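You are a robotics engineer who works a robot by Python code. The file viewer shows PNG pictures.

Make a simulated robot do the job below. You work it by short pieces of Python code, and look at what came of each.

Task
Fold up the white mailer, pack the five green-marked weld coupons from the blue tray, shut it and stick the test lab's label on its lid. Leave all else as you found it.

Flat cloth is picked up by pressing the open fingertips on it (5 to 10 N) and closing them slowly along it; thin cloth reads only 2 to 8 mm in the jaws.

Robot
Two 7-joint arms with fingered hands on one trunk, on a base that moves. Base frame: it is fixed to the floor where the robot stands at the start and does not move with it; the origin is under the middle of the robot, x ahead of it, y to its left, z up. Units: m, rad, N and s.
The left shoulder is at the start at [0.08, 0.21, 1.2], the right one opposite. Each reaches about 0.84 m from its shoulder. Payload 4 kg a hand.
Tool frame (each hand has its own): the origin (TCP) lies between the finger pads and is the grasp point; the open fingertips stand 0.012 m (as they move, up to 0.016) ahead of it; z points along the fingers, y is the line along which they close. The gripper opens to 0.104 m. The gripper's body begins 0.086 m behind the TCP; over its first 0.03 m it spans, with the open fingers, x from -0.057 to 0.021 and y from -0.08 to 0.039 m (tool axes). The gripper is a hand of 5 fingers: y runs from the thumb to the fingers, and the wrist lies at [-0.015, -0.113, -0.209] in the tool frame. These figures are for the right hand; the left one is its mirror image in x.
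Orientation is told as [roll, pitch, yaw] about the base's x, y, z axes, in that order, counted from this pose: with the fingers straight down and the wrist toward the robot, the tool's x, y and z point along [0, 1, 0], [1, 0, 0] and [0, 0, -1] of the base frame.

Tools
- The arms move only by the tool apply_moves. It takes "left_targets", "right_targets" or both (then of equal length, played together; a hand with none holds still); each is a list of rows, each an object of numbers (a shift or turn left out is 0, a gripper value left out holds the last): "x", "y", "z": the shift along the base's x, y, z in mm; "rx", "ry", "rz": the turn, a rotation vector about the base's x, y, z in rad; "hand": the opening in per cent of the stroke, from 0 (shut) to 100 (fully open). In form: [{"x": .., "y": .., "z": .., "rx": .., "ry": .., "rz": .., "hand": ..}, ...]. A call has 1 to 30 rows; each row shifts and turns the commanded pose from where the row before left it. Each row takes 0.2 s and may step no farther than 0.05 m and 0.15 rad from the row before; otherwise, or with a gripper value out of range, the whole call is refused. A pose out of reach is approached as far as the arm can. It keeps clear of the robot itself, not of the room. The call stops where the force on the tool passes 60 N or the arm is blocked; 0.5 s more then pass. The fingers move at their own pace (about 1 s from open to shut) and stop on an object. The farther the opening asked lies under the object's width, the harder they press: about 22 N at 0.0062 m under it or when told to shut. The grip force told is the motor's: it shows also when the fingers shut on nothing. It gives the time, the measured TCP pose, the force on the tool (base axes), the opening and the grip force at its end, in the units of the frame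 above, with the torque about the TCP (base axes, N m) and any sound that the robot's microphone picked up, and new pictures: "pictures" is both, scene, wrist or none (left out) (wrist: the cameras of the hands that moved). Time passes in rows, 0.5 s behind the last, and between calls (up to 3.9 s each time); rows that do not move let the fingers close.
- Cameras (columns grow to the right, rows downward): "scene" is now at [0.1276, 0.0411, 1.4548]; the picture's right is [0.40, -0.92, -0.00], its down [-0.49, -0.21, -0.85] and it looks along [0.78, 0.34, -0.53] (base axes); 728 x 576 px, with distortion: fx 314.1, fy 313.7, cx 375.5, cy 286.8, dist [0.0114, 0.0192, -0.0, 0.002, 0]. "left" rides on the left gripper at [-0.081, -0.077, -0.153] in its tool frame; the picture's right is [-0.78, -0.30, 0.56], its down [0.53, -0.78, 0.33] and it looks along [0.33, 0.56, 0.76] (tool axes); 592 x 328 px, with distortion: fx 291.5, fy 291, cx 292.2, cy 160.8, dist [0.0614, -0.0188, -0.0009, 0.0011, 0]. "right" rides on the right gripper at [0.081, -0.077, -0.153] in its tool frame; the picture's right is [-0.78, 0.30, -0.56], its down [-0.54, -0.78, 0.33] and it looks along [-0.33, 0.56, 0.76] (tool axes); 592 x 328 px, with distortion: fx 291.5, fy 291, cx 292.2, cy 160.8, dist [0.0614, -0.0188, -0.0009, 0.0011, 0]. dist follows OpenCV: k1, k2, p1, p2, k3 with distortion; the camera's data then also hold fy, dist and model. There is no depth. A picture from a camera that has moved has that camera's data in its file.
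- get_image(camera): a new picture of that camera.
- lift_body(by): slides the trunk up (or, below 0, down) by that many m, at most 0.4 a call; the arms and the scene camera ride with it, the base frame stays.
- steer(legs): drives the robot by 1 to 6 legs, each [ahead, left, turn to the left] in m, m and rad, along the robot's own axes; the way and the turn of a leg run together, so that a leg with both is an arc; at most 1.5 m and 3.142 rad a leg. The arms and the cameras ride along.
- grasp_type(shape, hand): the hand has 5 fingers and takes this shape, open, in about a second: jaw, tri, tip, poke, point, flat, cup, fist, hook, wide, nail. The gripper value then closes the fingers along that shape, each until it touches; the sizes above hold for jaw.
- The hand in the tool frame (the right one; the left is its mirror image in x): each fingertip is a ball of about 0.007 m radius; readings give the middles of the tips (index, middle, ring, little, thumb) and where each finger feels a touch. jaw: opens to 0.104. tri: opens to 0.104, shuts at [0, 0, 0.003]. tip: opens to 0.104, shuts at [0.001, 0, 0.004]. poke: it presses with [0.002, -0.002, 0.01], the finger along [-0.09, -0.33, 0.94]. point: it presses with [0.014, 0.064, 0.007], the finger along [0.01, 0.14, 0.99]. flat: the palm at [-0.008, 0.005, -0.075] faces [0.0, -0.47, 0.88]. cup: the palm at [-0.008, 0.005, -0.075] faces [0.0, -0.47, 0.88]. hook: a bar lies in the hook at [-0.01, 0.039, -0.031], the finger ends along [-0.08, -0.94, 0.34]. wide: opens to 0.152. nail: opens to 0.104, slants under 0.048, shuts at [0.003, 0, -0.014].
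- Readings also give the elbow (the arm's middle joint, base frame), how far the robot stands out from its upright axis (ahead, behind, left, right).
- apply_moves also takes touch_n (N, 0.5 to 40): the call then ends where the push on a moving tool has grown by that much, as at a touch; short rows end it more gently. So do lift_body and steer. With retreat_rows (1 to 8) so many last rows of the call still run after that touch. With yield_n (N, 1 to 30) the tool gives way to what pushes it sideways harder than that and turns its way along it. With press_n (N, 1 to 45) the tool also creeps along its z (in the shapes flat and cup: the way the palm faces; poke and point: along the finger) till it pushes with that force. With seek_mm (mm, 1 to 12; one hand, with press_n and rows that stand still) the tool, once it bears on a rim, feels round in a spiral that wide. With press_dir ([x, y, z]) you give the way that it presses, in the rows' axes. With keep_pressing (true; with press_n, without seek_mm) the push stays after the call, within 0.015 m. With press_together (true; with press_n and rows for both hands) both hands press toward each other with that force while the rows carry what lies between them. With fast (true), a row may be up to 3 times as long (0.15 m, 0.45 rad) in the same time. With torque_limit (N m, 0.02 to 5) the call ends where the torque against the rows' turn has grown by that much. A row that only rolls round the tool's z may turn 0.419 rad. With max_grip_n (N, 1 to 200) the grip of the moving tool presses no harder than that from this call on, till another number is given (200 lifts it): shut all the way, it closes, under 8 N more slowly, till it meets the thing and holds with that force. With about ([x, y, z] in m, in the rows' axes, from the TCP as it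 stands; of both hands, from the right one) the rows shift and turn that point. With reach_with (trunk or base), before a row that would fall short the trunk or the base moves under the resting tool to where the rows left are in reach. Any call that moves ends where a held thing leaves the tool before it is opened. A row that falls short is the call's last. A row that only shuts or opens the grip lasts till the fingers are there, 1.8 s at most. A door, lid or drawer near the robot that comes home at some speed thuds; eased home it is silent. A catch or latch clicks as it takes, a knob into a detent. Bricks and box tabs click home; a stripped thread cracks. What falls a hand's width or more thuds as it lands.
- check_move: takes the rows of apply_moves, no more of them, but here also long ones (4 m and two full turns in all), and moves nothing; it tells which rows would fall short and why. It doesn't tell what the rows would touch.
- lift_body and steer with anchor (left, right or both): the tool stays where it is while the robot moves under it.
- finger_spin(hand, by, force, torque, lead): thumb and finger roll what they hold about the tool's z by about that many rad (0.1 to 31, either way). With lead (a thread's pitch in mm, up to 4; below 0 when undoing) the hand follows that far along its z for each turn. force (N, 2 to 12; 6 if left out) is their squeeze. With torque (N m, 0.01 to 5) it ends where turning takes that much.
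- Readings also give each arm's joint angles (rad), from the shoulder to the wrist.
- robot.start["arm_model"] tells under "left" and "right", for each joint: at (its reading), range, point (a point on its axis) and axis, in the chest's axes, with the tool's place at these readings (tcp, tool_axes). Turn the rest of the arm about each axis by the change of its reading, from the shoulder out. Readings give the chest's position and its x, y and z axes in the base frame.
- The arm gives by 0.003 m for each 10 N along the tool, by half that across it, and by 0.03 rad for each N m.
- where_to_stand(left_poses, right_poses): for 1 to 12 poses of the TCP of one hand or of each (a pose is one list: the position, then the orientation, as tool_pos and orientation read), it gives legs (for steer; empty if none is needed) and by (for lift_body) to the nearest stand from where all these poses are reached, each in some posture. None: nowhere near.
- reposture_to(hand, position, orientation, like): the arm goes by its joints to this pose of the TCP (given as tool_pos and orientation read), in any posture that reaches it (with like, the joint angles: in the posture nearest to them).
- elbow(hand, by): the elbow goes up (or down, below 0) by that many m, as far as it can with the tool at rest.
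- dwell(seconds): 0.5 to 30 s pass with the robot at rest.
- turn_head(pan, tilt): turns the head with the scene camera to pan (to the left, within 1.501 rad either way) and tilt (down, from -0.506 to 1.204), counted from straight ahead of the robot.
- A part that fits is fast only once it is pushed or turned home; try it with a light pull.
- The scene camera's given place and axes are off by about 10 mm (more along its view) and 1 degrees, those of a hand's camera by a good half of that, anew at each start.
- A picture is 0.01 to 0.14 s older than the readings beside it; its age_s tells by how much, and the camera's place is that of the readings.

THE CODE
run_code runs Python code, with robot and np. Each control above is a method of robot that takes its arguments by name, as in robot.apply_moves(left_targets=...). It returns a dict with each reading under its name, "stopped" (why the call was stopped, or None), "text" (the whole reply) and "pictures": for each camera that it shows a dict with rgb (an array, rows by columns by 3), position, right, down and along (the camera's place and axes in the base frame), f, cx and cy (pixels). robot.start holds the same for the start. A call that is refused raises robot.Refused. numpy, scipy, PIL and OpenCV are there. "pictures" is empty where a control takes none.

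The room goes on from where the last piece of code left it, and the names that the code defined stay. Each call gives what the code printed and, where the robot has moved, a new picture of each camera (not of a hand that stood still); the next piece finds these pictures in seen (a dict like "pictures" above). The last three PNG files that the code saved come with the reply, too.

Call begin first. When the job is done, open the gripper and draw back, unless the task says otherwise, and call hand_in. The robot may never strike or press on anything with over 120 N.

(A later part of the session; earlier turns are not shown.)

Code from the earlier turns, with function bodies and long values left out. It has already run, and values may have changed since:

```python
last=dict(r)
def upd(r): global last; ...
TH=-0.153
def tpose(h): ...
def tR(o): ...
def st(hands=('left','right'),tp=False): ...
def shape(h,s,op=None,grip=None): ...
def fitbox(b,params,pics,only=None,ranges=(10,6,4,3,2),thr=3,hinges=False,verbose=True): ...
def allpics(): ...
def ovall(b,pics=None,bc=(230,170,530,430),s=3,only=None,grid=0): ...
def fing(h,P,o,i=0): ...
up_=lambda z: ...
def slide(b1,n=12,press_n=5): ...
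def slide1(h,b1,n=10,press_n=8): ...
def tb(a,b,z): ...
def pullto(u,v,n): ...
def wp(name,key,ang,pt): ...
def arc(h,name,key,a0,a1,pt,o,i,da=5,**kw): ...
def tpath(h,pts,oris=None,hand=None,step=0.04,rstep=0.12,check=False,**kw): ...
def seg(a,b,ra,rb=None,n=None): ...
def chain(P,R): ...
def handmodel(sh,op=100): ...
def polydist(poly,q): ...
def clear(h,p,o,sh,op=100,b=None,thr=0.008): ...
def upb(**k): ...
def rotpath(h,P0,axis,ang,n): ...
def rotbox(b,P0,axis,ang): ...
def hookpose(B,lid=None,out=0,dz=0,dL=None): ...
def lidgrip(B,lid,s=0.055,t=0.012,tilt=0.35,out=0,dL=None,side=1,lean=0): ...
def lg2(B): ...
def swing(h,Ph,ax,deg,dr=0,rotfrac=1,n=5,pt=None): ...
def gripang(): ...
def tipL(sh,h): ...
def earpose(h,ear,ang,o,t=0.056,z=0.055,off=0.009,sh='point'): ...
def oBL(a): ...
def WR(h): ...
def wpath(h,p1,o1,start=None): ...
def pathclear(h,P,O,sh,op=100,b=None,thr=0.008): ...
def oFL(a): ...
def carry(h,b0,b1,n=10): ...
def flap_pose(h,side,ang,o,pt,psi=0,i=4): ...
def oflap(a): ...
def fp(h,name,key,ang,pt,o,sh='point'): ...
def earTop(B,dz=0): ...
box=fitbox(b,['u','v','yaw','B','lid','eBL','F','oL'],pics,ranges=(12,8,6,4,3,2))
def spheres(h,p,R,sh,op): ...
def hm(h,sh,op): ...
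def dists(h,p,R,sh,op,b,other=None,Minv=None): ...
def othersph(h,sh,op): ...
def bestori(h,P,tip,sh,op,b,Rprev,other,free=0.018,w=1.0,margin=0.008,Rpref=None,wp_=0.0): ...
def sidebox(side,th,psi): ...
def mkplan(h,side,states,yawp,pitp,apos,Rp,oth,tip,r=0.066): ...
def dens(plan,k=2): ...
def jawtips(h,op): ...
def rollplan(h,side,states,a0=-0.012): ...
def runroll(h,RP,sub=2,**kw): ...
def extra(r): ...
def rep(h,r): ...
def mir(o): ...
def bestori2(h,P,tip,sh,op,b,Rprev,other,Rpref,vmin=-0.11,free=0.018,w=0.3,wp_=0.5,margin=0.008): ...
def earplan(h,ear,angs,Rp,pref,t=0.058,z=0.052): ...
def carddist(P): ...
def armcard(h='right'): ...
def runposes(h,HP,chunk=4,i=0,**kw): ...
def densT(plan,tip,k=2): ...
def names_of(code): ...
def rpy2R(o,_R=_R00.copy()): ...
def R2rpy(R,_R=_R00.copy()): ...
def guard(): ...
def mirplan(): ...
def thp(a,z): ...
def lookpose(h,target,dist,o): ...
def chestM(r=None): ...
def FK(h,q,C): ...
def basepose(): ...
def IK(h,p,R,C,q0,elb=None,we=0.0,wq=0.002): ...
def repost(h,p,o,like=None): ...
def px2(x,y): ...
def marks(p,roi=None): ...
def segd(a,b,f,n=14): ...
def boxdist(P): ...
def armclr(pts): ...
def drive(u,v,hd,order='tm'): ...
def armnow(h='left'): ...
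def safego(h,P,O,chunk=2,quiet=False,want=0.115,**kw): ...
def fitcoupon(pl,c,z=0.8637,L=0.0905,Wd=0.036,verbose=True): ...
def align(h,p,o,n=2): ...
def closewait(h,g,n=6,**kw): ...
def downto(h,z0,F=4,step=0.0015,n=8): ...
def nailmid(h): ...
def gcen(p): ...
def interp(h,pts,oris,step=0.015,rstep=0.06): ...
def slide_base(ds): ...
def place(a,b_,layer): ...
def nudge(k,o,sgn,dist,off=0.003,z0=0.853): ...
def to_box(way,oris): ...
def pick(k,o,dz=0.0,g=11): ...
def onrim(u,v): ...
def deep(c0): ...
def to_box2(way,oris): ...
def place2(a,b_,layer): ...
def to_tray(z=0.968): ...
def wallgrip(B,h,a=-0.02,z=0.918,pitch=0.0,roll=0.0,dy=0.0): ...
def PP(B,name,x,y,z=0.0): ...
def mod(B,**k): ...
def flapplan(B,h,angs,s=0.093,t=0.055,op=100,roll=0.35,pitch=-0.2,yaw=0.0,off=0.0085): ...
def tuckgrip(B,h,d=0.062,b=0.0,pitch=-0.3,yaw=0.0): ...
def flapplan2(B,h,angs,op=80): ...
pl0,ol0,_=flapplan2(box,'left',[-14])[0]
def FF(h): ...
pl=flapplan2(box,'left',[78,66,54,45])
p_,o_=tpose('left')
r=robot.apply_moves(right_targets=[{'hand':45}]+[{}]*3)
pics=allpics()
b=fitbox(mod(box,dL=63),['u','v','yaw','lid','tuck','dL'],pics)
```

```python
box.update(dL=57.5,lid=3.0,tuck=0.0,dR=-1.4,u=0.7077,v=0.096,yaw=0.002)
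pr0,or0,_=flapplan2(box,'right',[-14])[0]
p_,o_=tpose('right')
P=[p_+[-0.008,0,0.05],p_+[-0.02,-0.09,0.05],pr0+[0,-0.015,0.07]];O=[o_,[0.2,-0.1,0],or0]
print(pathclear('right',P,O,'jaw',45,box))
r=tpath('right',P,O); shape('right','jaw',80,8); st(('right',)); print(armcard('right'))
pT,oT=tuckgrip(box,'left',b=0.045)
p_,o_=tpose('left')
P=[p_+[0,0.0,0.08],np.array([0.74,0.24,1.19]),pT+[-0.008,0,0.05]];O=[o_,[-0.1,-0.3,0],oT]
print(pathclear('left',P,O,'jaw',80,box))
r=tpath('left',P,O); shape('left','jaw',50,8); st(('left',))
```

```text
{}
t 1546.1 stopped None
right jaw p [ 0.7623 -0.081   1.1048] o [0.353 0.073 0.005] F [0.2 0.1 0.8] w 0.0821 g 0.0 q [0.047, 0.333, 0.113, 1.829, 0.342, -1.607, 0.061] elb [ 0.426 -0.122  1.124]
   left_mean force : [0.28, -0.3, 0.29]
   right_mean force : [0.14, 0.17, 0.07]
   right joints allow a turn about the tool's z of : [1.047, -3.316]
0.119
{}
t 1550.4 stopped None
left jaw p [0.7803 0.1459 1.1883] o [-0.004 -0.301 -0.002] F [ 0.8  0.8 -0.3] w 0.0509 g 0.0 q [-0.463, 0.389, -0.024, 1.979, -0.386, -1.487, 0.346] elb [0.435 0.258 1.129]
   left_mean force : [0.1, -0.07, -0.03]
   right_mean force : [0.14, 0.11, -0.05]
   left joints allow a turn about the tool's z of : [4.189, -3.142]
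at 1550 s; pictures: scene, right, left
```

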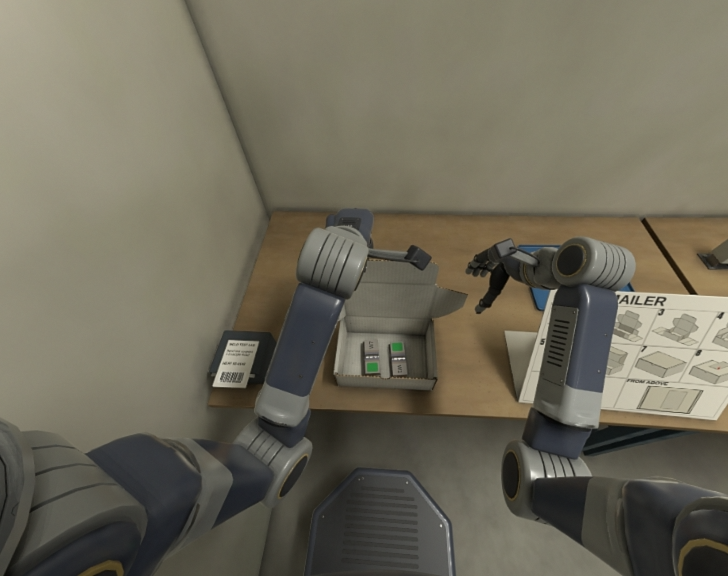

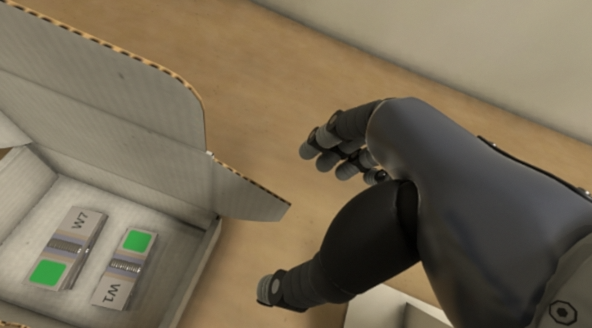

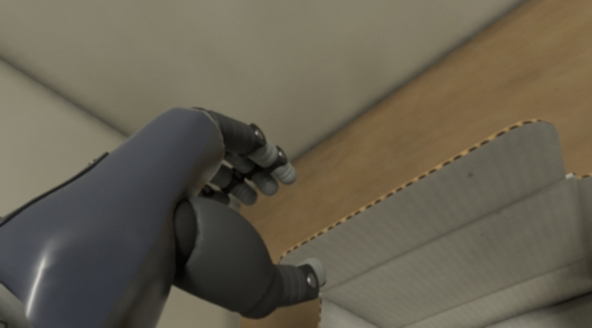

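```python
r=tpath('left',[pT],[oT],touch_n=3); print(r['stopped'])
closewait('left',8)
r=tpath('right',[pr0+[0,0,0.03]],[or0],touch_n=3); print(r['stopped'],armcard('right'))
r=tpath('right',[pr0],[or0],touch_n=3); print(r['stopped'],armcard('right'))
st()
for angs in ([-6,0,7,14],[21,28],[35,42,49]):
    pl=flapplan2(box,'right',angs)
    r=tpath('right',[x[0] for x in pl],[x[1] for x in pl])
    print(angs[-1],r['stopped'],'FL',FF('left').round(1),'FR',FF('right').round(1),last.get('right_touch'),extra(r),armcard('right'))
```

```text
None
None 0.119
None 0.115
t 1559.3 stopped None
left jaw p [0.7874 0.1409 1.1427] o [-0.003 -0.297  0.005] F [ 0.3 -0.1  1.1] w 0.0 g 8.0 q [-0.468, 0.297, -0.03, 1.897, -0.41, -1.337, 0.428] elb [0.41 0.27 1.12]
right jaw p [ 0.7588 -0.0668  1.0351] o [0.348 0.086 0.005] F [-0.9 -0.1  0.5] w 0.0822 g 0.0 q [0.012, 0.201, 0.094, 1.724, 0.328, -1.379, 0.035] elb [ 0.392 -0.122  1.114]
   left_touch : [[-0.0071, -0.0004, -0.0118], None, [0.027, -0.0022, -0.0013], [0.0425, -0.0009, -0.011], [-0.0006, -0.0071, 0.0049]]
   right joints allow a turn about the tool's z of : [3.316, -3.142]
14 None FL [-1.6 -0.   0.2] FR [ 1.8 -0.7  1.1] [[0.007, 0.0453, 0.0051], None, None, None, None] {} 0.119
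28 None FL [-1.4  0.8  0.6] FR [2.3 0.4 0.7] [[0.0077, 0.0449, 0.005], None, None, None, None] {} 0.124
49 None FL [-1.8  0.3 -0.1] FR [ 1.8 -1.4  0.7] [[0.0091, 0.0445, 0.0059], None, None, None, None] {} 0.142
at 1563 s; pictures: scene, right, left
```

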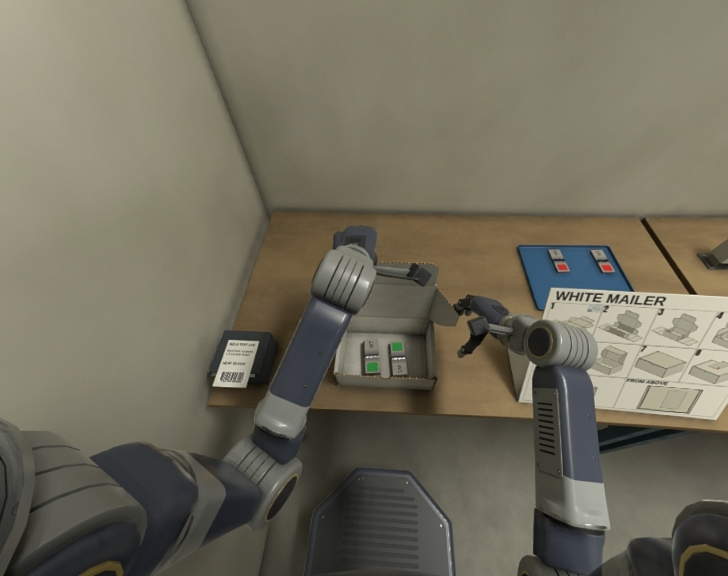

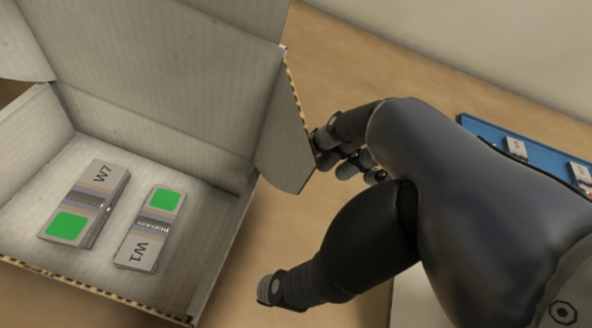

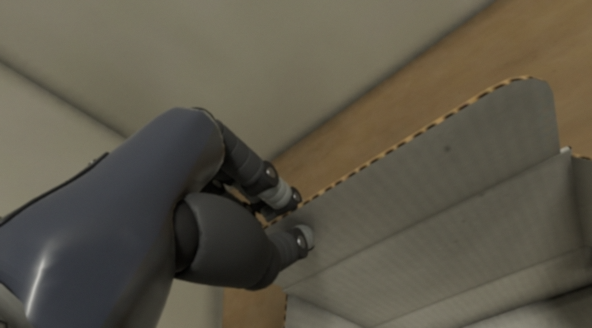

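```python
for angs in ([56,63,70],[77,84,91]):
    pl=flapplan2(box,'right',angs)
    r=tpath('right',[x[0] for x in pl],[x[1] for x in pl])
    print(angs[-1],r['stopped'],'FL',FF('left').round(1),'FR',FF('right').round(1),last.get('right_touch'),extra(r))
pics=allpics()
b=fitbox(mod(box,dR=92),['u','v','yaw','lid','tuck','dL','dR'],pics)
pl=flapplan2(box,'right',[78,66,54,45])
p_,o_=tpose('right')
r=tpath('right',[x[0] for x in pl]+[pl[-1][0]+[-0.02,-0.015,0.01]],[o_]*5)
pics=allpics()
b=fitbox(mod(box,dR=58),['u','v','yaw','lid','tuck','dL','dR'],pics)
ovall(b,pics,bc=(270,220,520,420),s=3)
st()
```

```text
70 None FL [-1.7  0.6  1. ] FR [ 1.3 -1.8 -0.5] [[0.0104, 0.0462, 0.0058], None, None, None, None] {}
91 None FL [-2.4  1.3  0.9] FR [ 1.1 -2.  -0.9] [[0.0108, 0.0511, 0.0087], None, None, None, None] {}
{'u': 0.708, 'v': 0.0969, 'yaw': -0.0044, 'lid': 0.3, 'tuck': 11.3, 'dL': 66.5, 'dR': 90.5} n [141, 20, 104] med 0.52
{'u': 0.7087, 'v': 0.0966, 'yaw': 0.0024, 'lid': 2.4, 'tuck': 5.9, 'dL': 62.6, 'dR': 55.0} n [141, 23, 73] med 0.4
t 1566.4 stopped None
left jaw p [0.7876 0.1412 1.1424] o [-0.002 -0.297  0.002] F [-0.2  0.2  0.5] w 0.0001 g 8.5 q [-0.466, 0.297, -0.03, 1.895, -0.407, -1.333, 0.424] elb [0.41 0.27 1.12]
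right jaw p [ 0.6853 -0.0753  1.0419] o [ 0.353 -0.204  0.003] F [-0.1  0.5  1.4] w 0.0828 g 0.1 q [0.012, -0.276, 0.159, 2.039, 0.541, -0.983, -0.19] elb [ 0.248 -0.111  1.127]
   left_touch : [[-0.007, 0.0011, -0.0116], None, [0.0277, -0.0017, -0.0015], [0.0423, 0.0008, -0.0119], [-0.0004, -0.0067, 0.0045]]
   right joints allow a turn about the tool's z of : [1.571, -3.84]
at 1566 s; pictures: scene, right, ov.png
```

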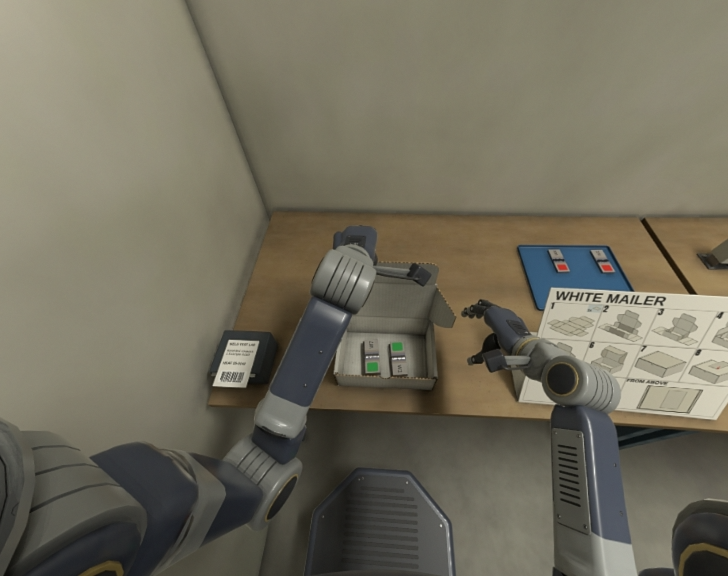

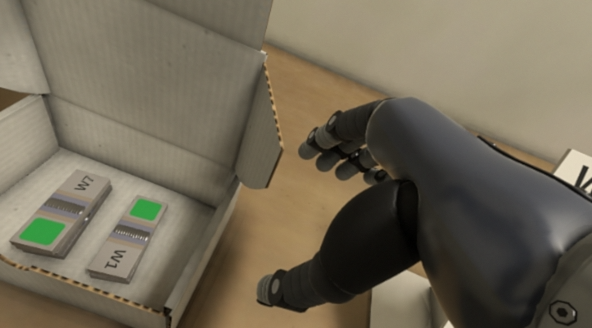

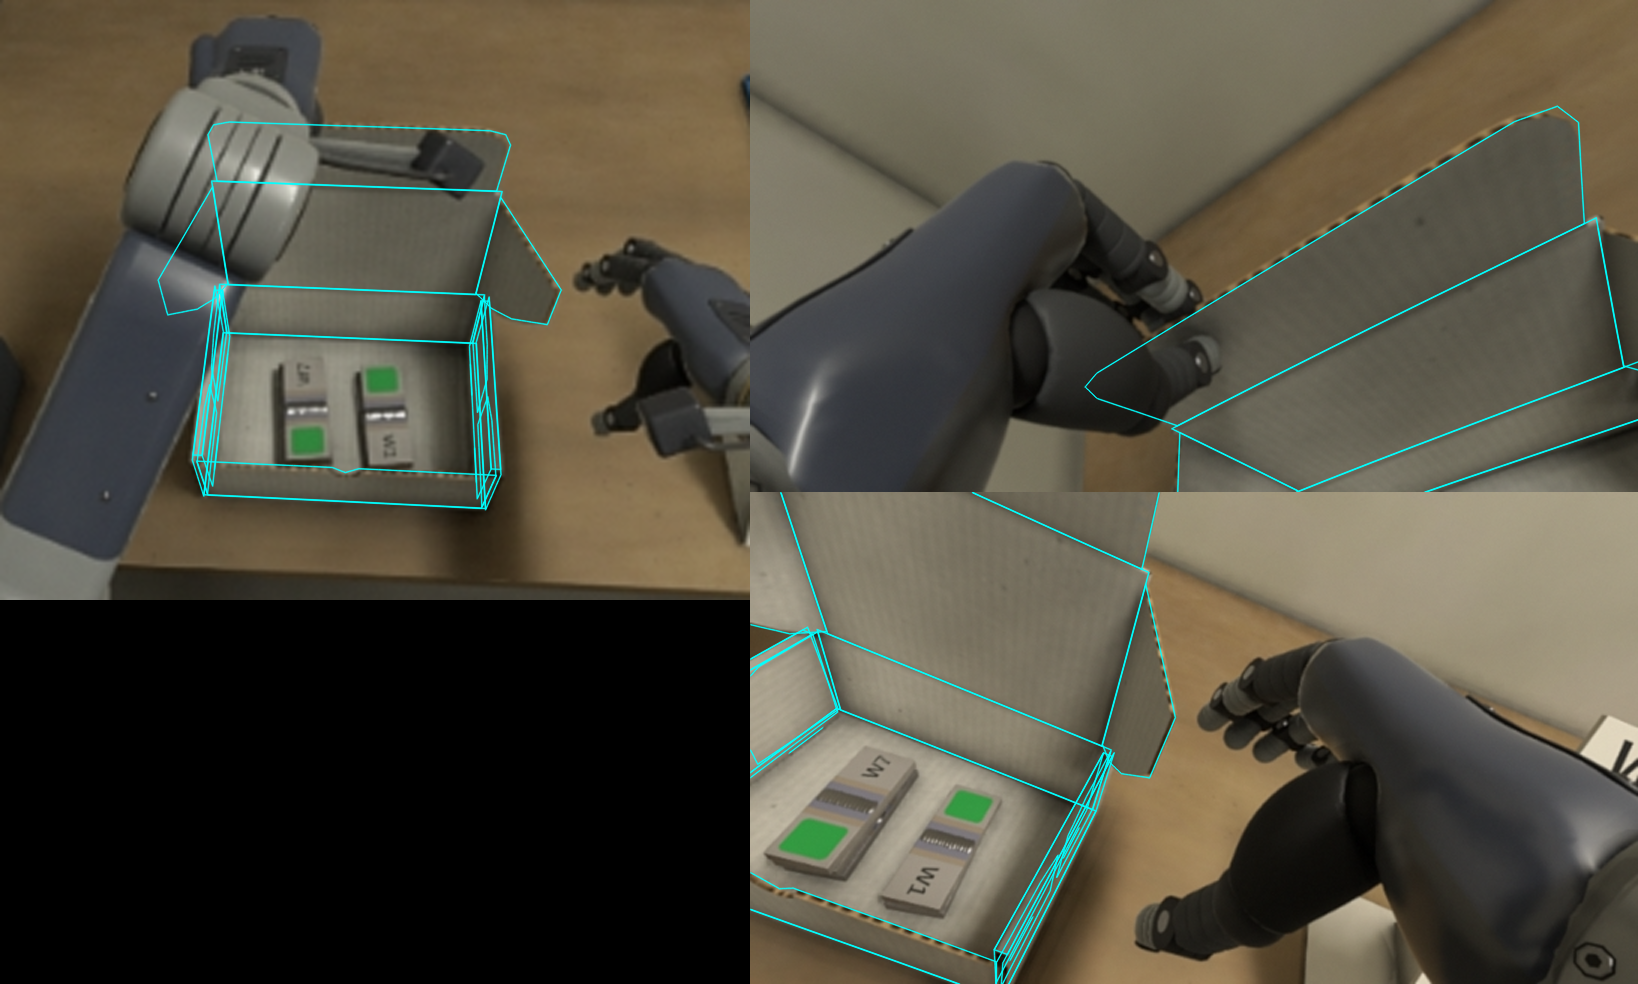

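```python
box.update(dR=55.5,dL=57.5,u=0.708,v=0.0965,yaw=0.001,lid=3,tuck=2)
def tuckplan(B,angs,d=0.057,b=0.04,lid=2.0):
    out=[]
    for t in angs:
        D=mod(B,tuck=t,lid=lid)
        pit=np.interp(t,[0,40,105],[-0.25,-0.8,-1.35])
        out.append((PP(D,'tuck',d,b),[0,pit,B['yaw']],D))
    return out
plan=tuckplan(box,[0,15,30,45,60,75,90,105])
for p,o,D in plan: print(D['tuck'],p.round(3),round(o[1],2),clear('left',p,o,'jaw',2,D,thr=0.012))
print(robot.start['arm_model']['left']['joints'] if 'joints' in robot.start['arm_model']['left'] else robot.start['arm_model']['left'])
print(tpath('left',[x[0] for x in plan],[x[1] for x in plan],check=True))
C=chestM()
for dz in (0,-0.08):
    C2=C.copy(); C2[2,3]+=dz; q=np.array(last['left_joint angles'])
    for p,o,D in plan:
        q,J,e1,e2=IK('left',p,tR(o),C2,q); print(dz,D['tuck'],q.round(2),J[3].round(2),round(e1,3),round(e2,3))
```

```text
0 [0.791 0.137 1.136] -0.25 [('index', 'tuck', 0), ('middle', 'tuck', 0), ('ring', 'tuck', -1), ('little', 'tuck', -5), ('thumb', 'tuck', -1)]
15 [0.776 0.137 1.134] -0.46 [('index', 'tuck', 0), ('middle', 'tuck', 0), ('ring', 'tuck', -1), ('little', 'tuck', -4), ('thumb', 'tuck', -1)]
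30 [0.762 0.137 1.129] -0.66 [('index', 'tuck', 0), ('middle', 'tuck', 0), ('ring', 'tuck', -1), ('little', 'tuck', -3), ('thumb', 'tuck', -1)]
45 [0.75  0.137 1.12 ] -0.84 [('index', 'tuck', 0), ('middle', 'tuck', 0), ('ring', 'tuck', 0), ('little', 'tuck', -2), ('thumb', 'tuck', -1)]
60 [0.741 0.137 1.108] -0.97 [('index', 'tuck', -1), ('middle', 'tuck', -1), ('ring', 'tuck', 0), ('little', 'tuck', 1), ('thumb', 'tuck', 0)]
75 [0.735 0.137 1.095] -1.1 [('index', 'tuck', -1), ('middle', 'tuck', -1), ('ring', 'tuck', -1), ('little', 'tuck', 3), ('thumb', 'tuck', 0)]
90 [0.733 0.137 1.08 ] -1.22 [('index', 'tuck', -2), ('middle', 'tuck', -2), ('ring', 'tuck', -1), ('little', 'tuck', 5), ('thumb', 'tuck', 0)]
105 [0.734 0.137 1.065] -1.35 [('index', 'tuck', -3), ('middle', 'tuck', -3), ('ring', 'tuck', -1), ('little', 'tuck', 7), ('thumb', 'tuck', -2)]
{'at': [0.23178, 0.5901, 0.03892, 2.03872, 0.15429, -1.99543, -0.16144], 'range': [[-1.8675, 1.8675], [-1.15192, 2.16421], [-2.56563, 2.56563], [0.03491, 2.56563], [-2.86234, 2.86234], [-2.00713, 2.00713], [-3.00197, 3.00197]], 'point': [[0.0769, 0.2096, 0.0703], [0.077, 0.2097, 0.0003], [0.126, 0.2212, -0.0743], [0.2242, 0.2435, -0.2597], [0.2521, 0.2532, -0.1662], [0.3473, 0.283, 0.0117], [0.3897, 0.283, -0.044]], 'axis': [[-0.0025, -0.0003, 1.0], [0.2297, -0.9733, 0.0003], [-0.5436, -0.128, 0.8295], [0.261, -0.9651, 0.0221], [-0.4669, -0.1462, -0.8722], [0.128, -0.987, 0.0969], [-0.605, -0.0002, 0.7962]], 'slides': [False, False, False, False, False, False, False], 'tcp': [0.4616, 0.2681, -0.197], 'tool_axes': [[0.0, 1.0, 0.0003], [1.0, 0.0, 0.004], [0.004, 0.0003, -1.0]]}
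every row is in reach
left fingertips at the last pose, as now bent (base frame): [[0.748, 0.013, 1.066], [0.749, 0.03, 1.069], [0.749, 0.046, 1.068], [0.74, 0.063, 1.072], [0.745, 0.019, 1.053]]
0 0 [-0.46  0.33 -0.02  1.84 -0.38 -1.36  0.41] [0.42 0.26 1.12] 0.0 0.0
0 15 [-0.5   0.13 -0.06  1.93 -0.57 -1.11  0.57] [0.37 0.29 1.11] 0.0 0.0
0 30 [-0.54 -0.06 -0.1   1.94 -0.89 -0.86  0.87] [0.32 0.32 1.11] 0.0 0.0
0 45 [-0.58 -0.18 -0.11  1.86 -1.34 -0.73  1.31] [0.29 0.34 1.12] 0.0 0.0
0 60 [-0.65 -0.23 -0.08  1.76 -1.7  -0.75  1.68] [0.28 0.35 1.13] 0.0 0.0
0 75 [-0.73 -0.24 -0.04  1.62 -1.99 -0.85  1.99] [0.28 0.36 1.13] 0.0 0.0
0 90 [-0.78 -0.21 -0.    1.45 -2.2  -1.    2.22] [0.29 0.36 1.12] 0.0 0.0
0 105 [-0.8  -0.15  0.03  1.24 -2.37 -1.17  2.4 ] [0.31 0.34 1.12] 0.0 0.0
-0.08 0 [-0.47  0.55 -0.02  1.91 -0.37 -1.62  0.31] [0.48 0.24 1.07] 0.0 0.0
-0.08 15 [-0.5   0.33 -0.07  2.04 -0.5  -1.38  0.41] [0.42 0.26 1.04] 0.0 0.0
-0.08 30 [-0.53  0.1  -0.12  2.09 -0.73 -1.09  0.6 ] [0.36 0.3  1.03] 0.0 0.0
-0.08 45 [-0.56 -0.08 -0.14  2.06 -1.05 -0.85  0.92] [0.32 0.32 1.04] 0.0 0.0
-0.08 60 [-0.6  -0.18 -0.14  2.   -1.4  -0.76  1.26] [0.29 0.34 1.04] 0.0 0.0
-0.08 75 [-0.66 -0.24 -0.1   1.89 -1.76 -0.76  1.64] [0.28 0.36 1.05] 0.0 0.0
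-0.08 90 [-0.74 -0.25 -0.04  1.75 -2.05 -0.86  1.95] [0.28 0.36 1.05] 0.0 0.0
-0.08 105 [-0.78 -0.22  0.02  1.58 -2.27 -0.99  2.19] [0.29 0.36 1.04] 0.0 0.0
at 1566 s; pictures: scene
```

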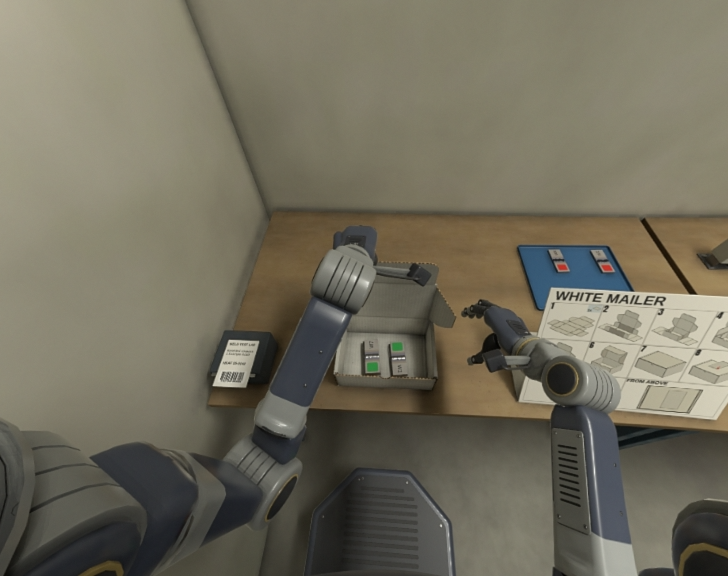

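```python
r=tpath('right',[np.array([0.64,-0.11,1.05])],[[0.1,-0.35,0.25]]); print(armcard('right'))
def tuckplan(B,angs,d=0.055,b=0.04,lid=2.5):
    out=[]
    for t in angs:
        D=mod(B,tuck=t,lid=lid)
        pit=np.interp(t,[0,40,105],[-0.2,-0.8,-1.4]); o=[0,pit,B['yaw']]
        out.append((PP(D,'tuck',d,b)-tR(o)@np.array([0,0,0.0035]),o,D))
    return out
r=robot.apply_moves(left_targets=[{'hand':25}]+[{}]*2); upd(r)
p,o,D=tuckplan(box,[3])[0]
r=tpath('left',[p],[o]); closewait('left',18); st(('left',),tp=True)
for angs in ([8,14,20],[26,32],[38,45]):
    pl=tuckplan(box,angs)
    r=tpath('left',[x[0] for x in pl],[x[1] for x in pl])
    print(angs[-1],r['stopped'],'FL',FF('left').round(1),last['left_width'],last.get('left_touch'),extra(r))
pics=allpics()
b=fitbox(mod(box,tuck=45),['u','v','yaw','lid','tuck'],pics)
ovall(b,pics,bc=(270,220,520,420),s=3)
```

```text
0.164
t 1571.9 stopped None
left jaw p [0.784  0.1362 1.1349] o [ 0.004 -0.248 -0.002] F [ 0.4 -1.7  0.2] w 0.0005 g 18.2 q [-0.473, 0.323, -0.031, 1.868, -0.393, -1.381, 0.417] elb [0.42  0.267 1.121]
[[0.7883 0.1313 1.1316]
 [0.7888 0.1473 1.1334]
 [0.7875 0.1638 1.1357]
 [0.7876 0.1784 1.1486]
 [0.7755 0.1361 1.1309]]
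   left_mean force : [0.0, -0.05, 0.11]
   left_touch : [[-0.0049, -0.0015, 0.0035], [0.0113, -0.0011, 0.0023], [0.0262, -0.0009, -0.0013], [0.0425, 0.0021, -0.013], [-0.0002, -0.0043, 0.0034]]
   right_mean force : [-0.13, 0.02, 0.11]
   left joints allow a turn about the tool's z of : [4.014, -2.967]
20 None FL [-1.7  0.3  2.5] 0.0005 [[-0.0061, -0.0015, 0.0019], [0.0094, -0.0002, 0.0016], [0.0278, -0.0005, -0.0007], [0.0428, 0.004, -0.0125], [-0.0003, -0.0043, 0.004]] {}
32 None FL [-1.5  0.4  7.4] 0.0005 [[-0.0074, -0.0007, 0.0019], [0.0094, -0.0009, 0.0008], [0.0278, 0.0015, -0.0015], [0.0422, 0.0056, -0.0139], [-0.0008, -0.0031, 0.0045]] {}
45 None FL [-1.2 -1.5  9.8] 0.0 [[-0.0069, 0.0003, 0.003], [0.0108, -0.0003, 0.0022], [0.0284, 0.0014, -0.0002], [0.0417, 0.0035, -0.0137], [-0.0016, -0.0032, 0.0033]] {}
{'u': 0.7082, 'v': 0.0971, 'yaw': 0.0027, 'lid': 5.8, 'tuck': 36.2} n [133, 24, 85] med 0.47
at 1576 s; pictures: scene, right, left, ov.png
```

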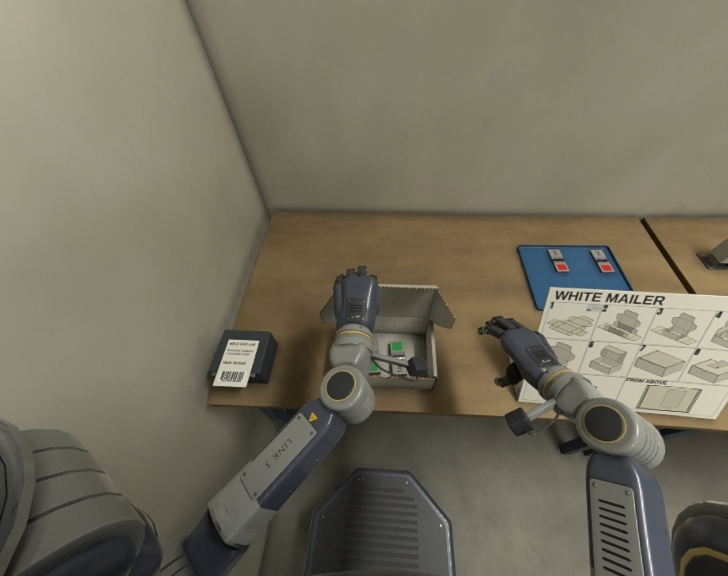

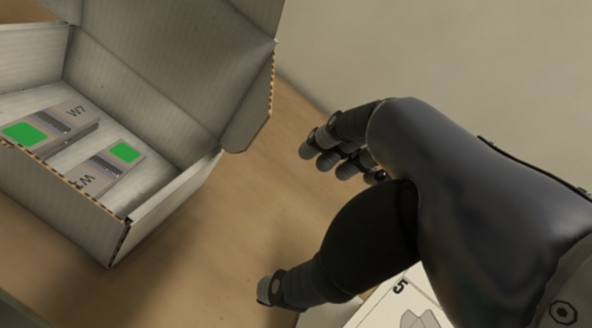

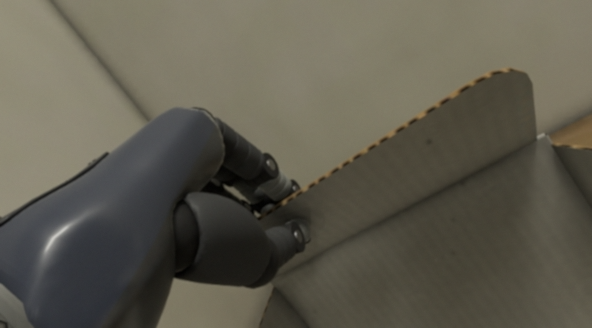

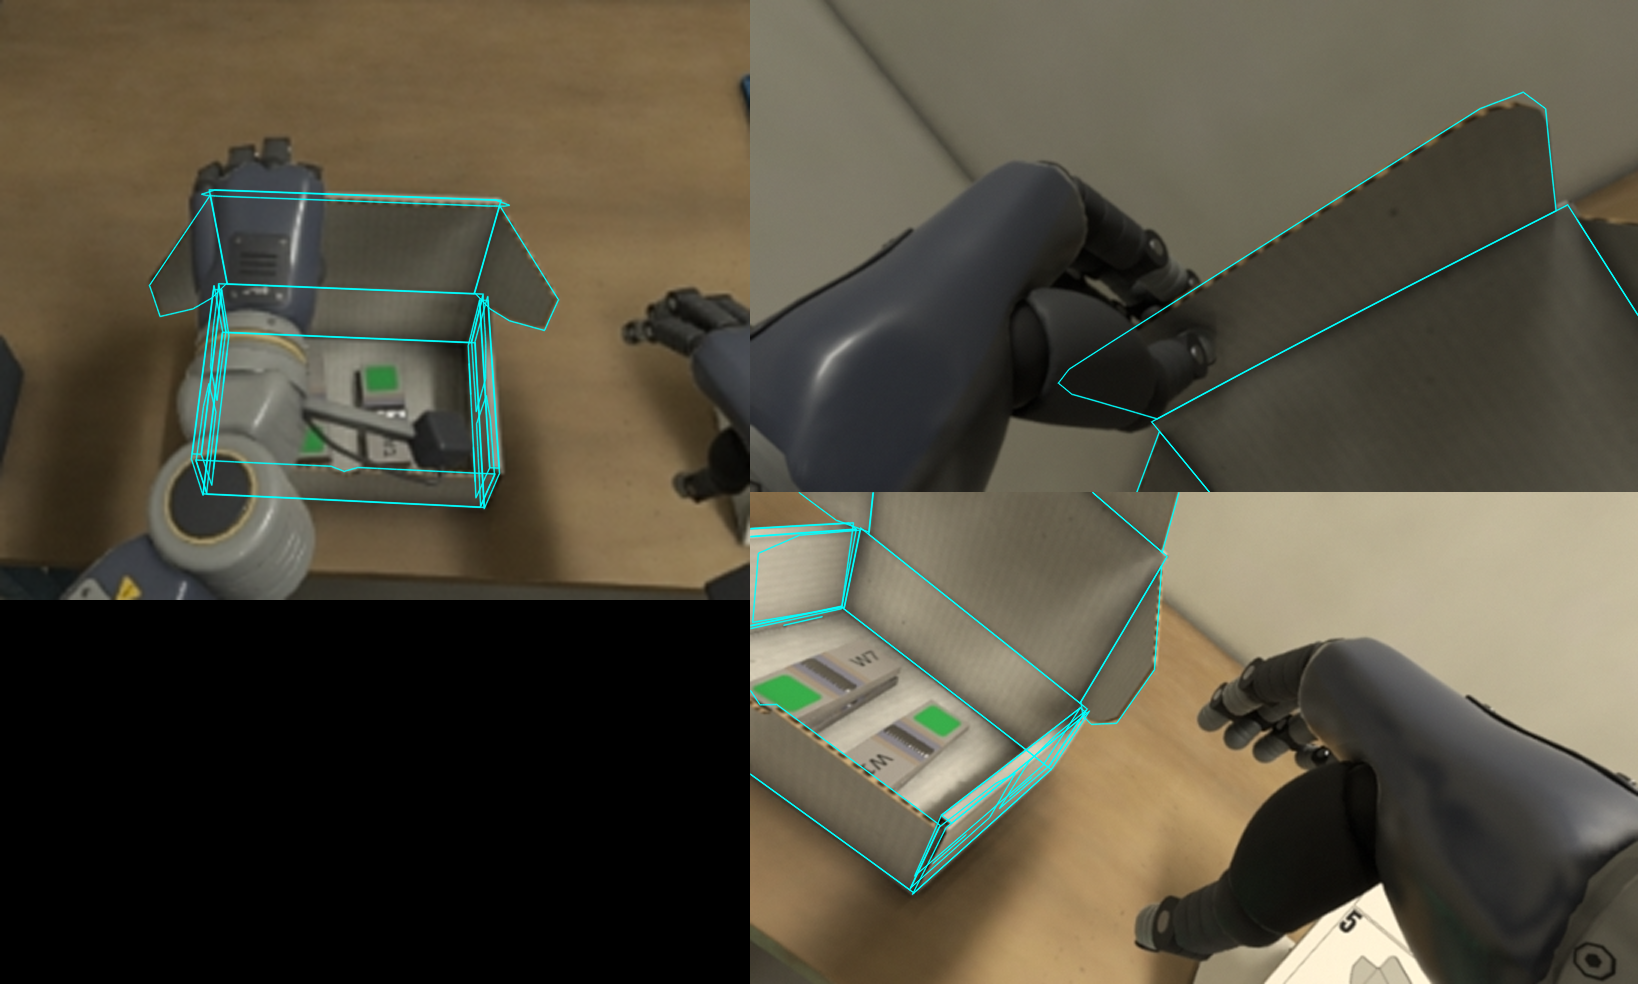

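```python
for angs in ([52,59,66],[73,80],[87,94,100]):
    pl=tuckplan(box,angs)
    r=tpath('left',[x[0] for x in pl],[x[1] for x in pl])
    print(angs[-1],r['stopped'],'FL',FF('left').round(1),last['left_wrist_torque'],last['left_width'],last.get('left_touch'),extra(r))
    if r['stopped'] or np.linalg.norm(FF('left'))>16: break
st(('left',))
pics=allpics()
b=fitbox(mod(box,tuck=96,lid=3),['u','v','yaw','lid','tuck'],pics)
ovall(b,pics,bc=(270,220,520,420),s=3)
```

```text
66 None FL [-1.2 -3.3  6.6] [0.04, -0.11, -0.06] 0.0 [[-0.0069, -0.0001, 0.0052], [0.0117, 0.0002, 0.0037], [0.0268, -0.0004, 0.0009], None, [-0.0011, -0.0031, 0.0023]] {}
80 None FL [-1.7 -6.6  6.5] [0.08, -0.14, -0.05] 0.0 [[-0.0067, -0.0001, 0.0053], [0.0129, 0.0001, 0.0046], [0.0269, -0.0007, 0.0014], None, [-0.0012, -0.0037, 0.0012]] {}
100 None FL [-0.8 -5.3  9.1] [0.06, -0.39, 0.03] 0.0005 [[-0.0067, 0.0016, 0.0058], [0.0066, 0.0029, 0.0078], [0.0283, 0.0008, 0.0015], None, [-0.0007, -0.0042, -0.0008]] {}
t 1578.6 stopped None
left jaw p [0.73   0.1362 1.0721] o [-0.037 -1.368  0.042] F [-0.8 -5.3  9.1] w 0.0005 g 17.8 q [-0.73, -0.154, -0.031, 1.264, -2.384, -1.176, 2.398] elb [0.302 0.342 1.118]
   left_touch : [[-0.0067, 0.0016, 0.0058], [0.0066, 0.0029, 0.0078], [0.0283, 0.0008, 0.0015], None, [-0.0007, -0.0042, -0.0008]]
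   left joints allow a turn about the tool's z of : [2.094, -1.222]
{'u': 0.7086, 'v': 0.0972, 'yaw': 0.0053, 'lid': 3.4, 'tuck': 97.7} n [121, 19, 82] med 0.32
at 1579 s; pictures: scene, left, ov.png
```

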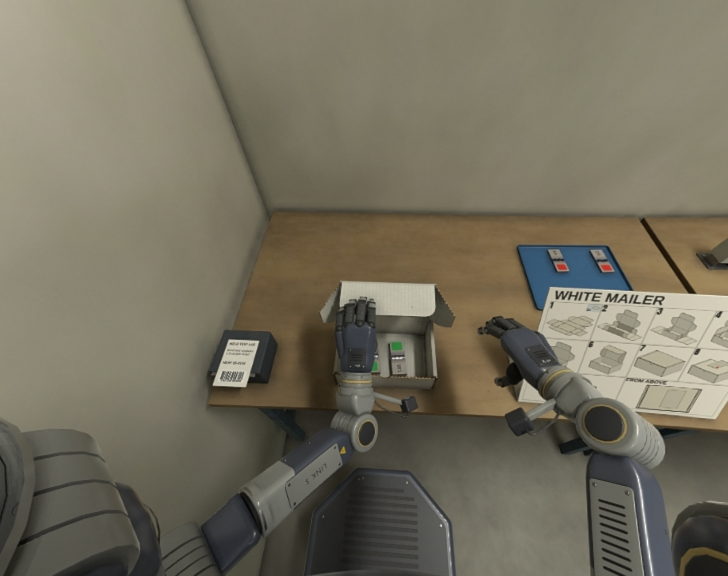

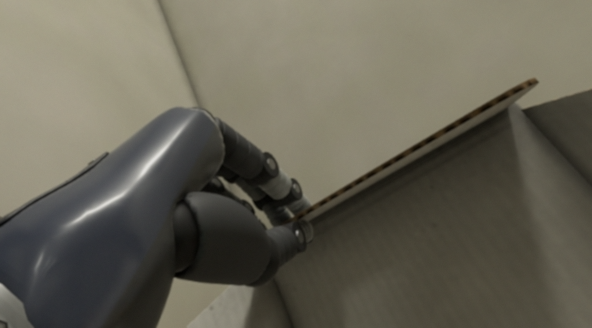

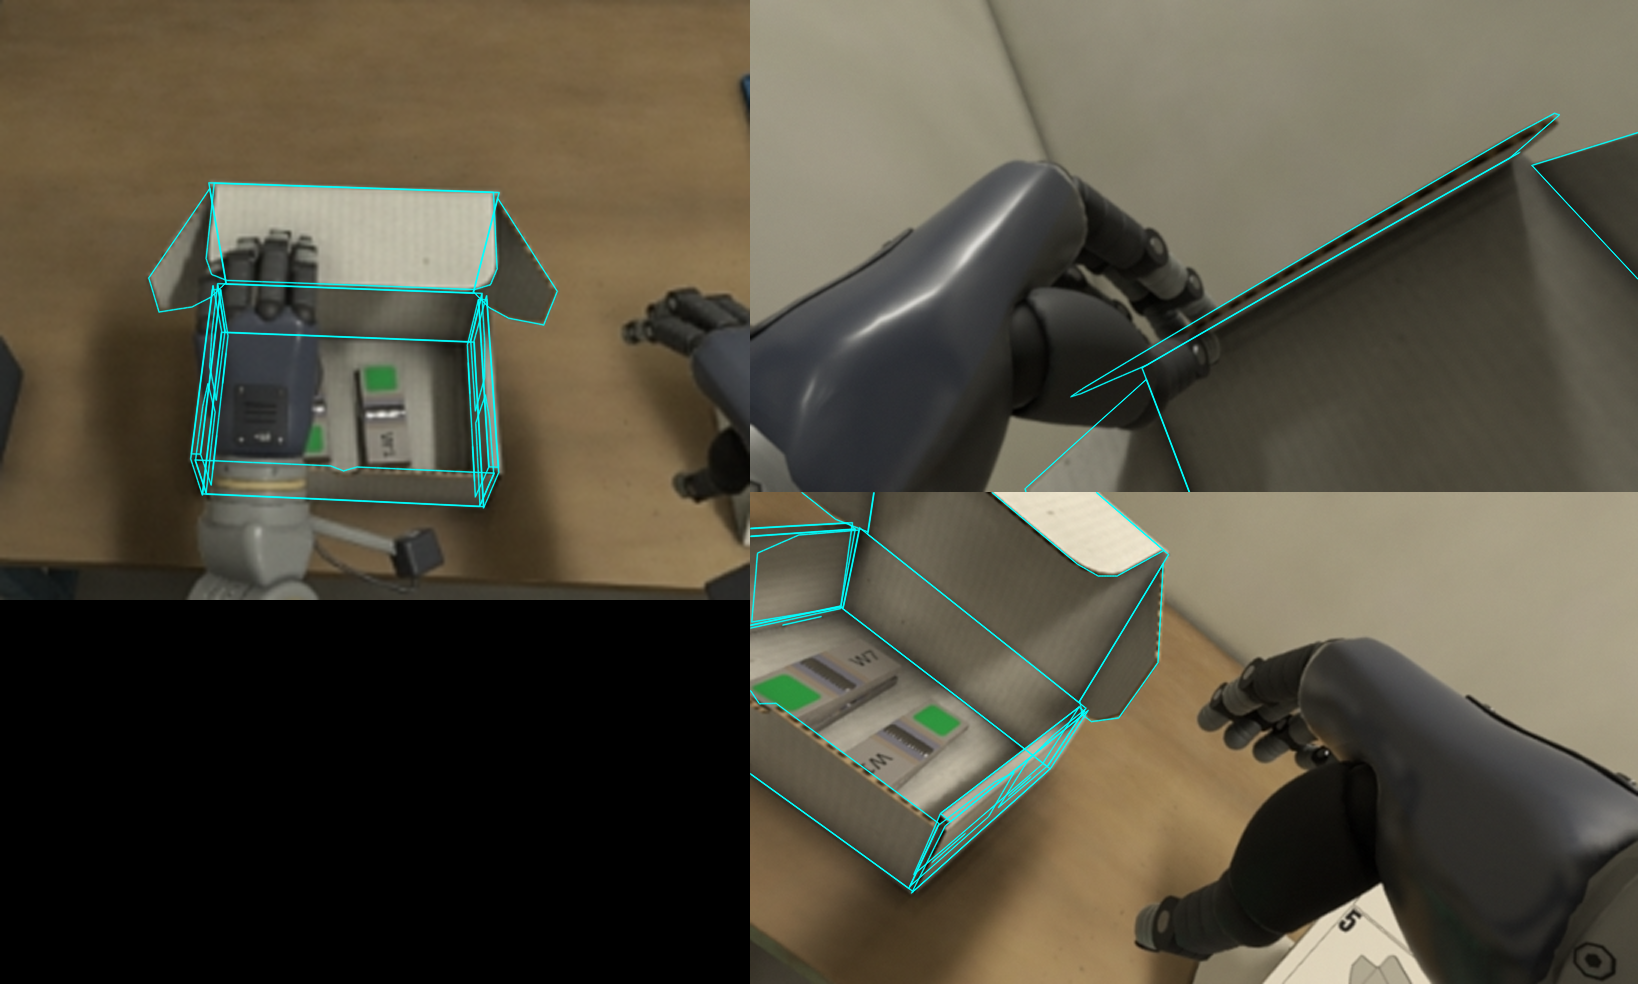

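```python
pl=tuckplan(box,[92,84,76,68])
r=tpath('left',[x[0] for x in pl],[x[1] for x in pl]); print(FF('left').round(1),last['left_wrist_torque'])
r=robot.apply_moves(left_targets=[{'hand':35}]+[{}]*2); upd(r)
box.update(tuck=66)
p_,o_=tpose('left')
P=[p_+[-0.045,0,0.02],np.array([0.63,0.20,1.13]),np.array([0.63,0.27,1.10])];O=[o_,[0,-0.6,-0.1],[-0.1,-0.35,-0.3]]
print(pathclear('left',P,O,'jaw',35,box))
r=tpath('left',P,O); st()
pics=allpics()
b=fitbox(box,['u','v','yaw','lid','tuck','dL','dR'],pics)
ovall(b,pics,bc=(270,220,520,420),s=3)
```

```text
[-0.1 -3.8  3.1] [0.03, -0.08, -0.02]
{}
STOPPED stopped in row 10 (left hand): the arm was blocked (forearm on something outside); the commanded pose is now the measured one
t 1583.9 stopped stopped in row 10 (left hand): the arm was blocked (forearm on something outside); the commanded pose is now the measured one
left jaw p [0.6303 0.2446 1.1131] o [-0.052 -0.438 -0.22 ] F [-0.3 -0.2  0.1] w 0.0369 g 0.0 q [-0.948, -0.852, 0.524, 2.375, -0.155, -0.6, 0.675] elb [0.206 0.487 1.23 ]
right jaw p [ 0.6417 -0.1108  1.0499] o [ 0.098 -0.349  0.252] F [ 0.3 -0.5 -0.5] w 0.0828 g 0.1 q [-0.019, -0.489, 0.319, 2.138, 0.815, -0.883, -0.712] elb [ 0.193 -0.115  1.154]
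   left joints allow a turn about the tool's z of : [0.349, -1.571]
   the left forearm leant on something, up to 44 N : 
   stops so far : 1
   stopped in row 10 (left hand) : the arm was blocked (forearm on something outside); the commanded pose is now the measured one
{'u': 0.7101, 'v': 0.0998, 'yaw': 0.0292, 'lid': 1.2, 'tuck': 63.7, 'dL': 56.9, 'dR': 56.3} n [163, 88, 86] med 0.28
at 1584 s; pictures: scene, left, ov.png
```

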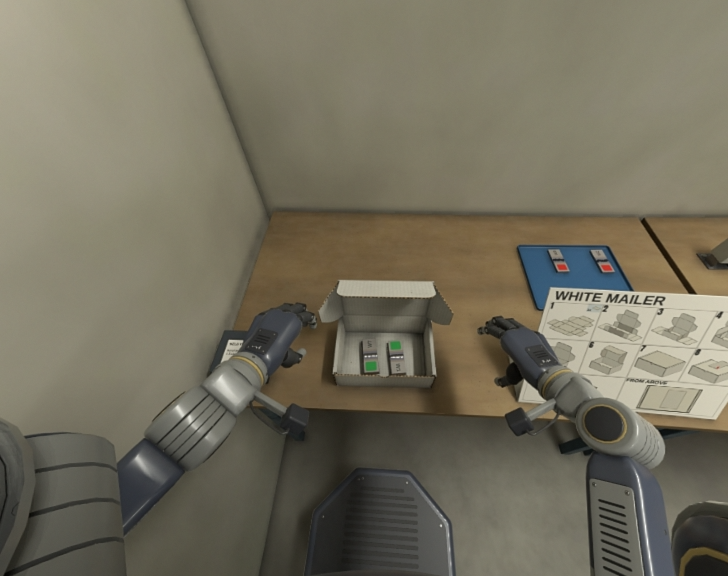

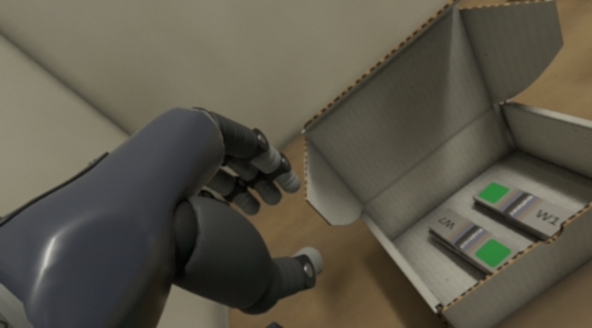

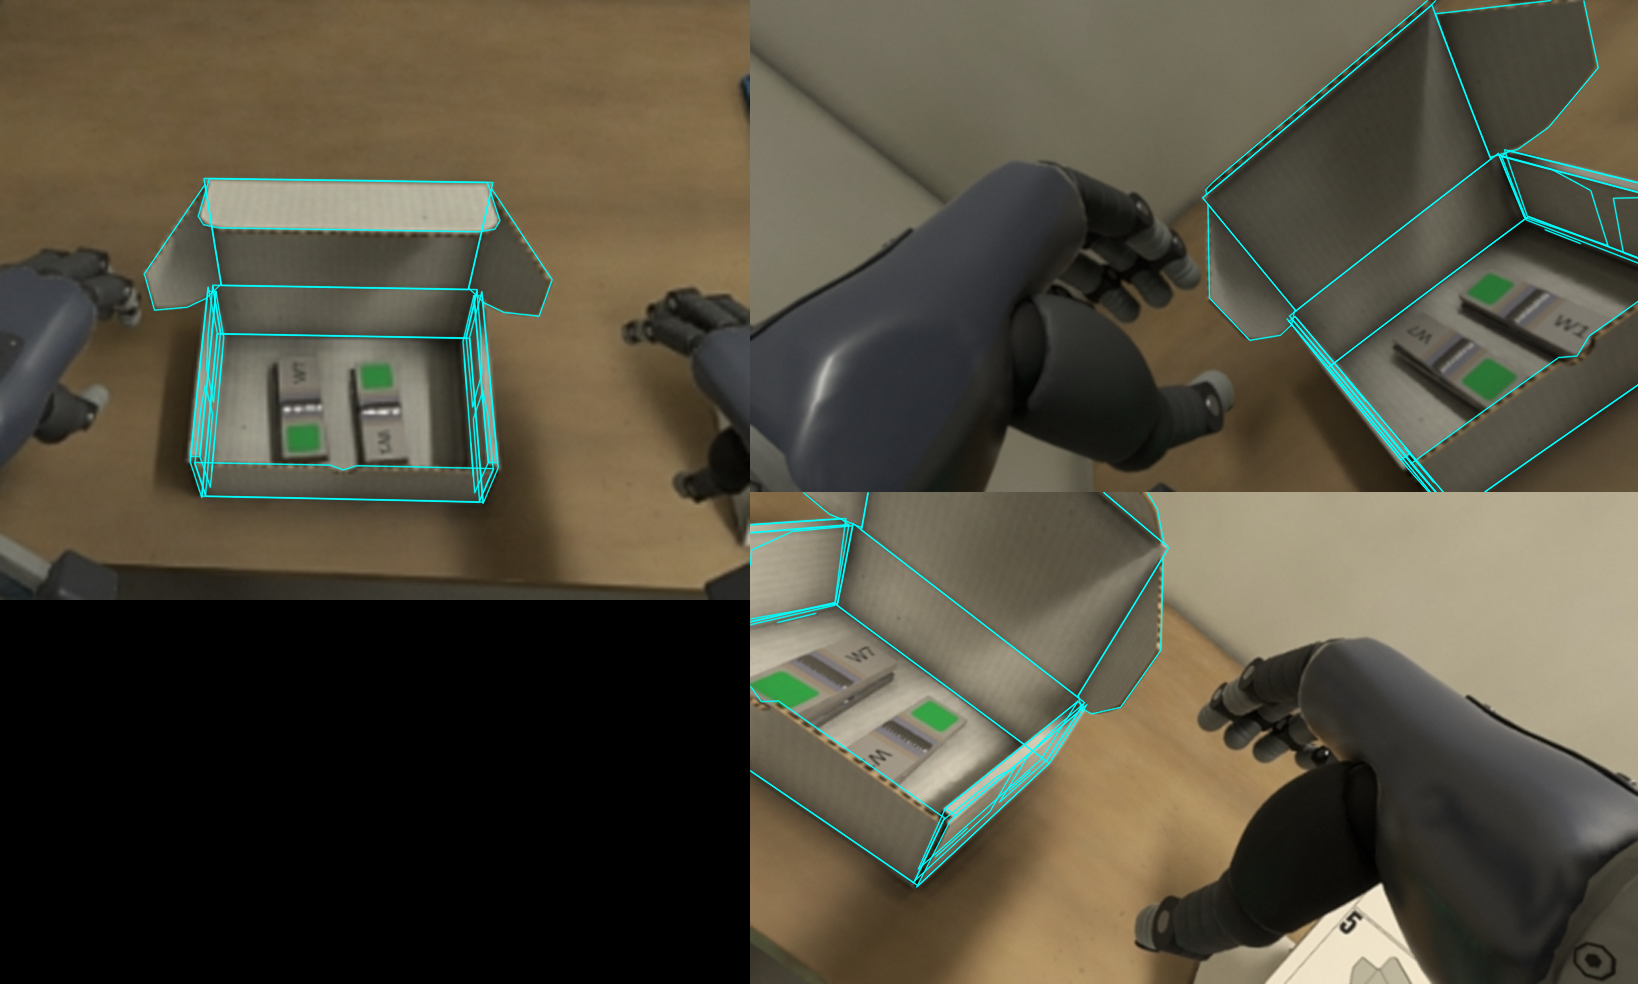

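```python
box.update({k:float(b[k]) for k in ['u','v','yaw','lid','tuck','dL','dR']})
r=robot.elbow(hand='left',by=-0.03); upd(r); st(('left',)); print(extra(r))
```

```text
t 1585.0 stopped None
left jaw p [0.6304 0.2459 1.113 ] o [-0.053 -0.442 -0.217] F [-0.1 -0.   0.1] w 0.0369 g 0.1 q [-0.586, -0.726, 0.379, 2.374, 0.141, -0.595, 0.176] elb [0.172 0.413 1.202]
   the left forearm leant on something, up to 4 N : 
   stops so far : 1
{'the left forearm leant on something, up to 4 N': '', 'stops so far': 1}
at 1585 s; pictures: scene
```

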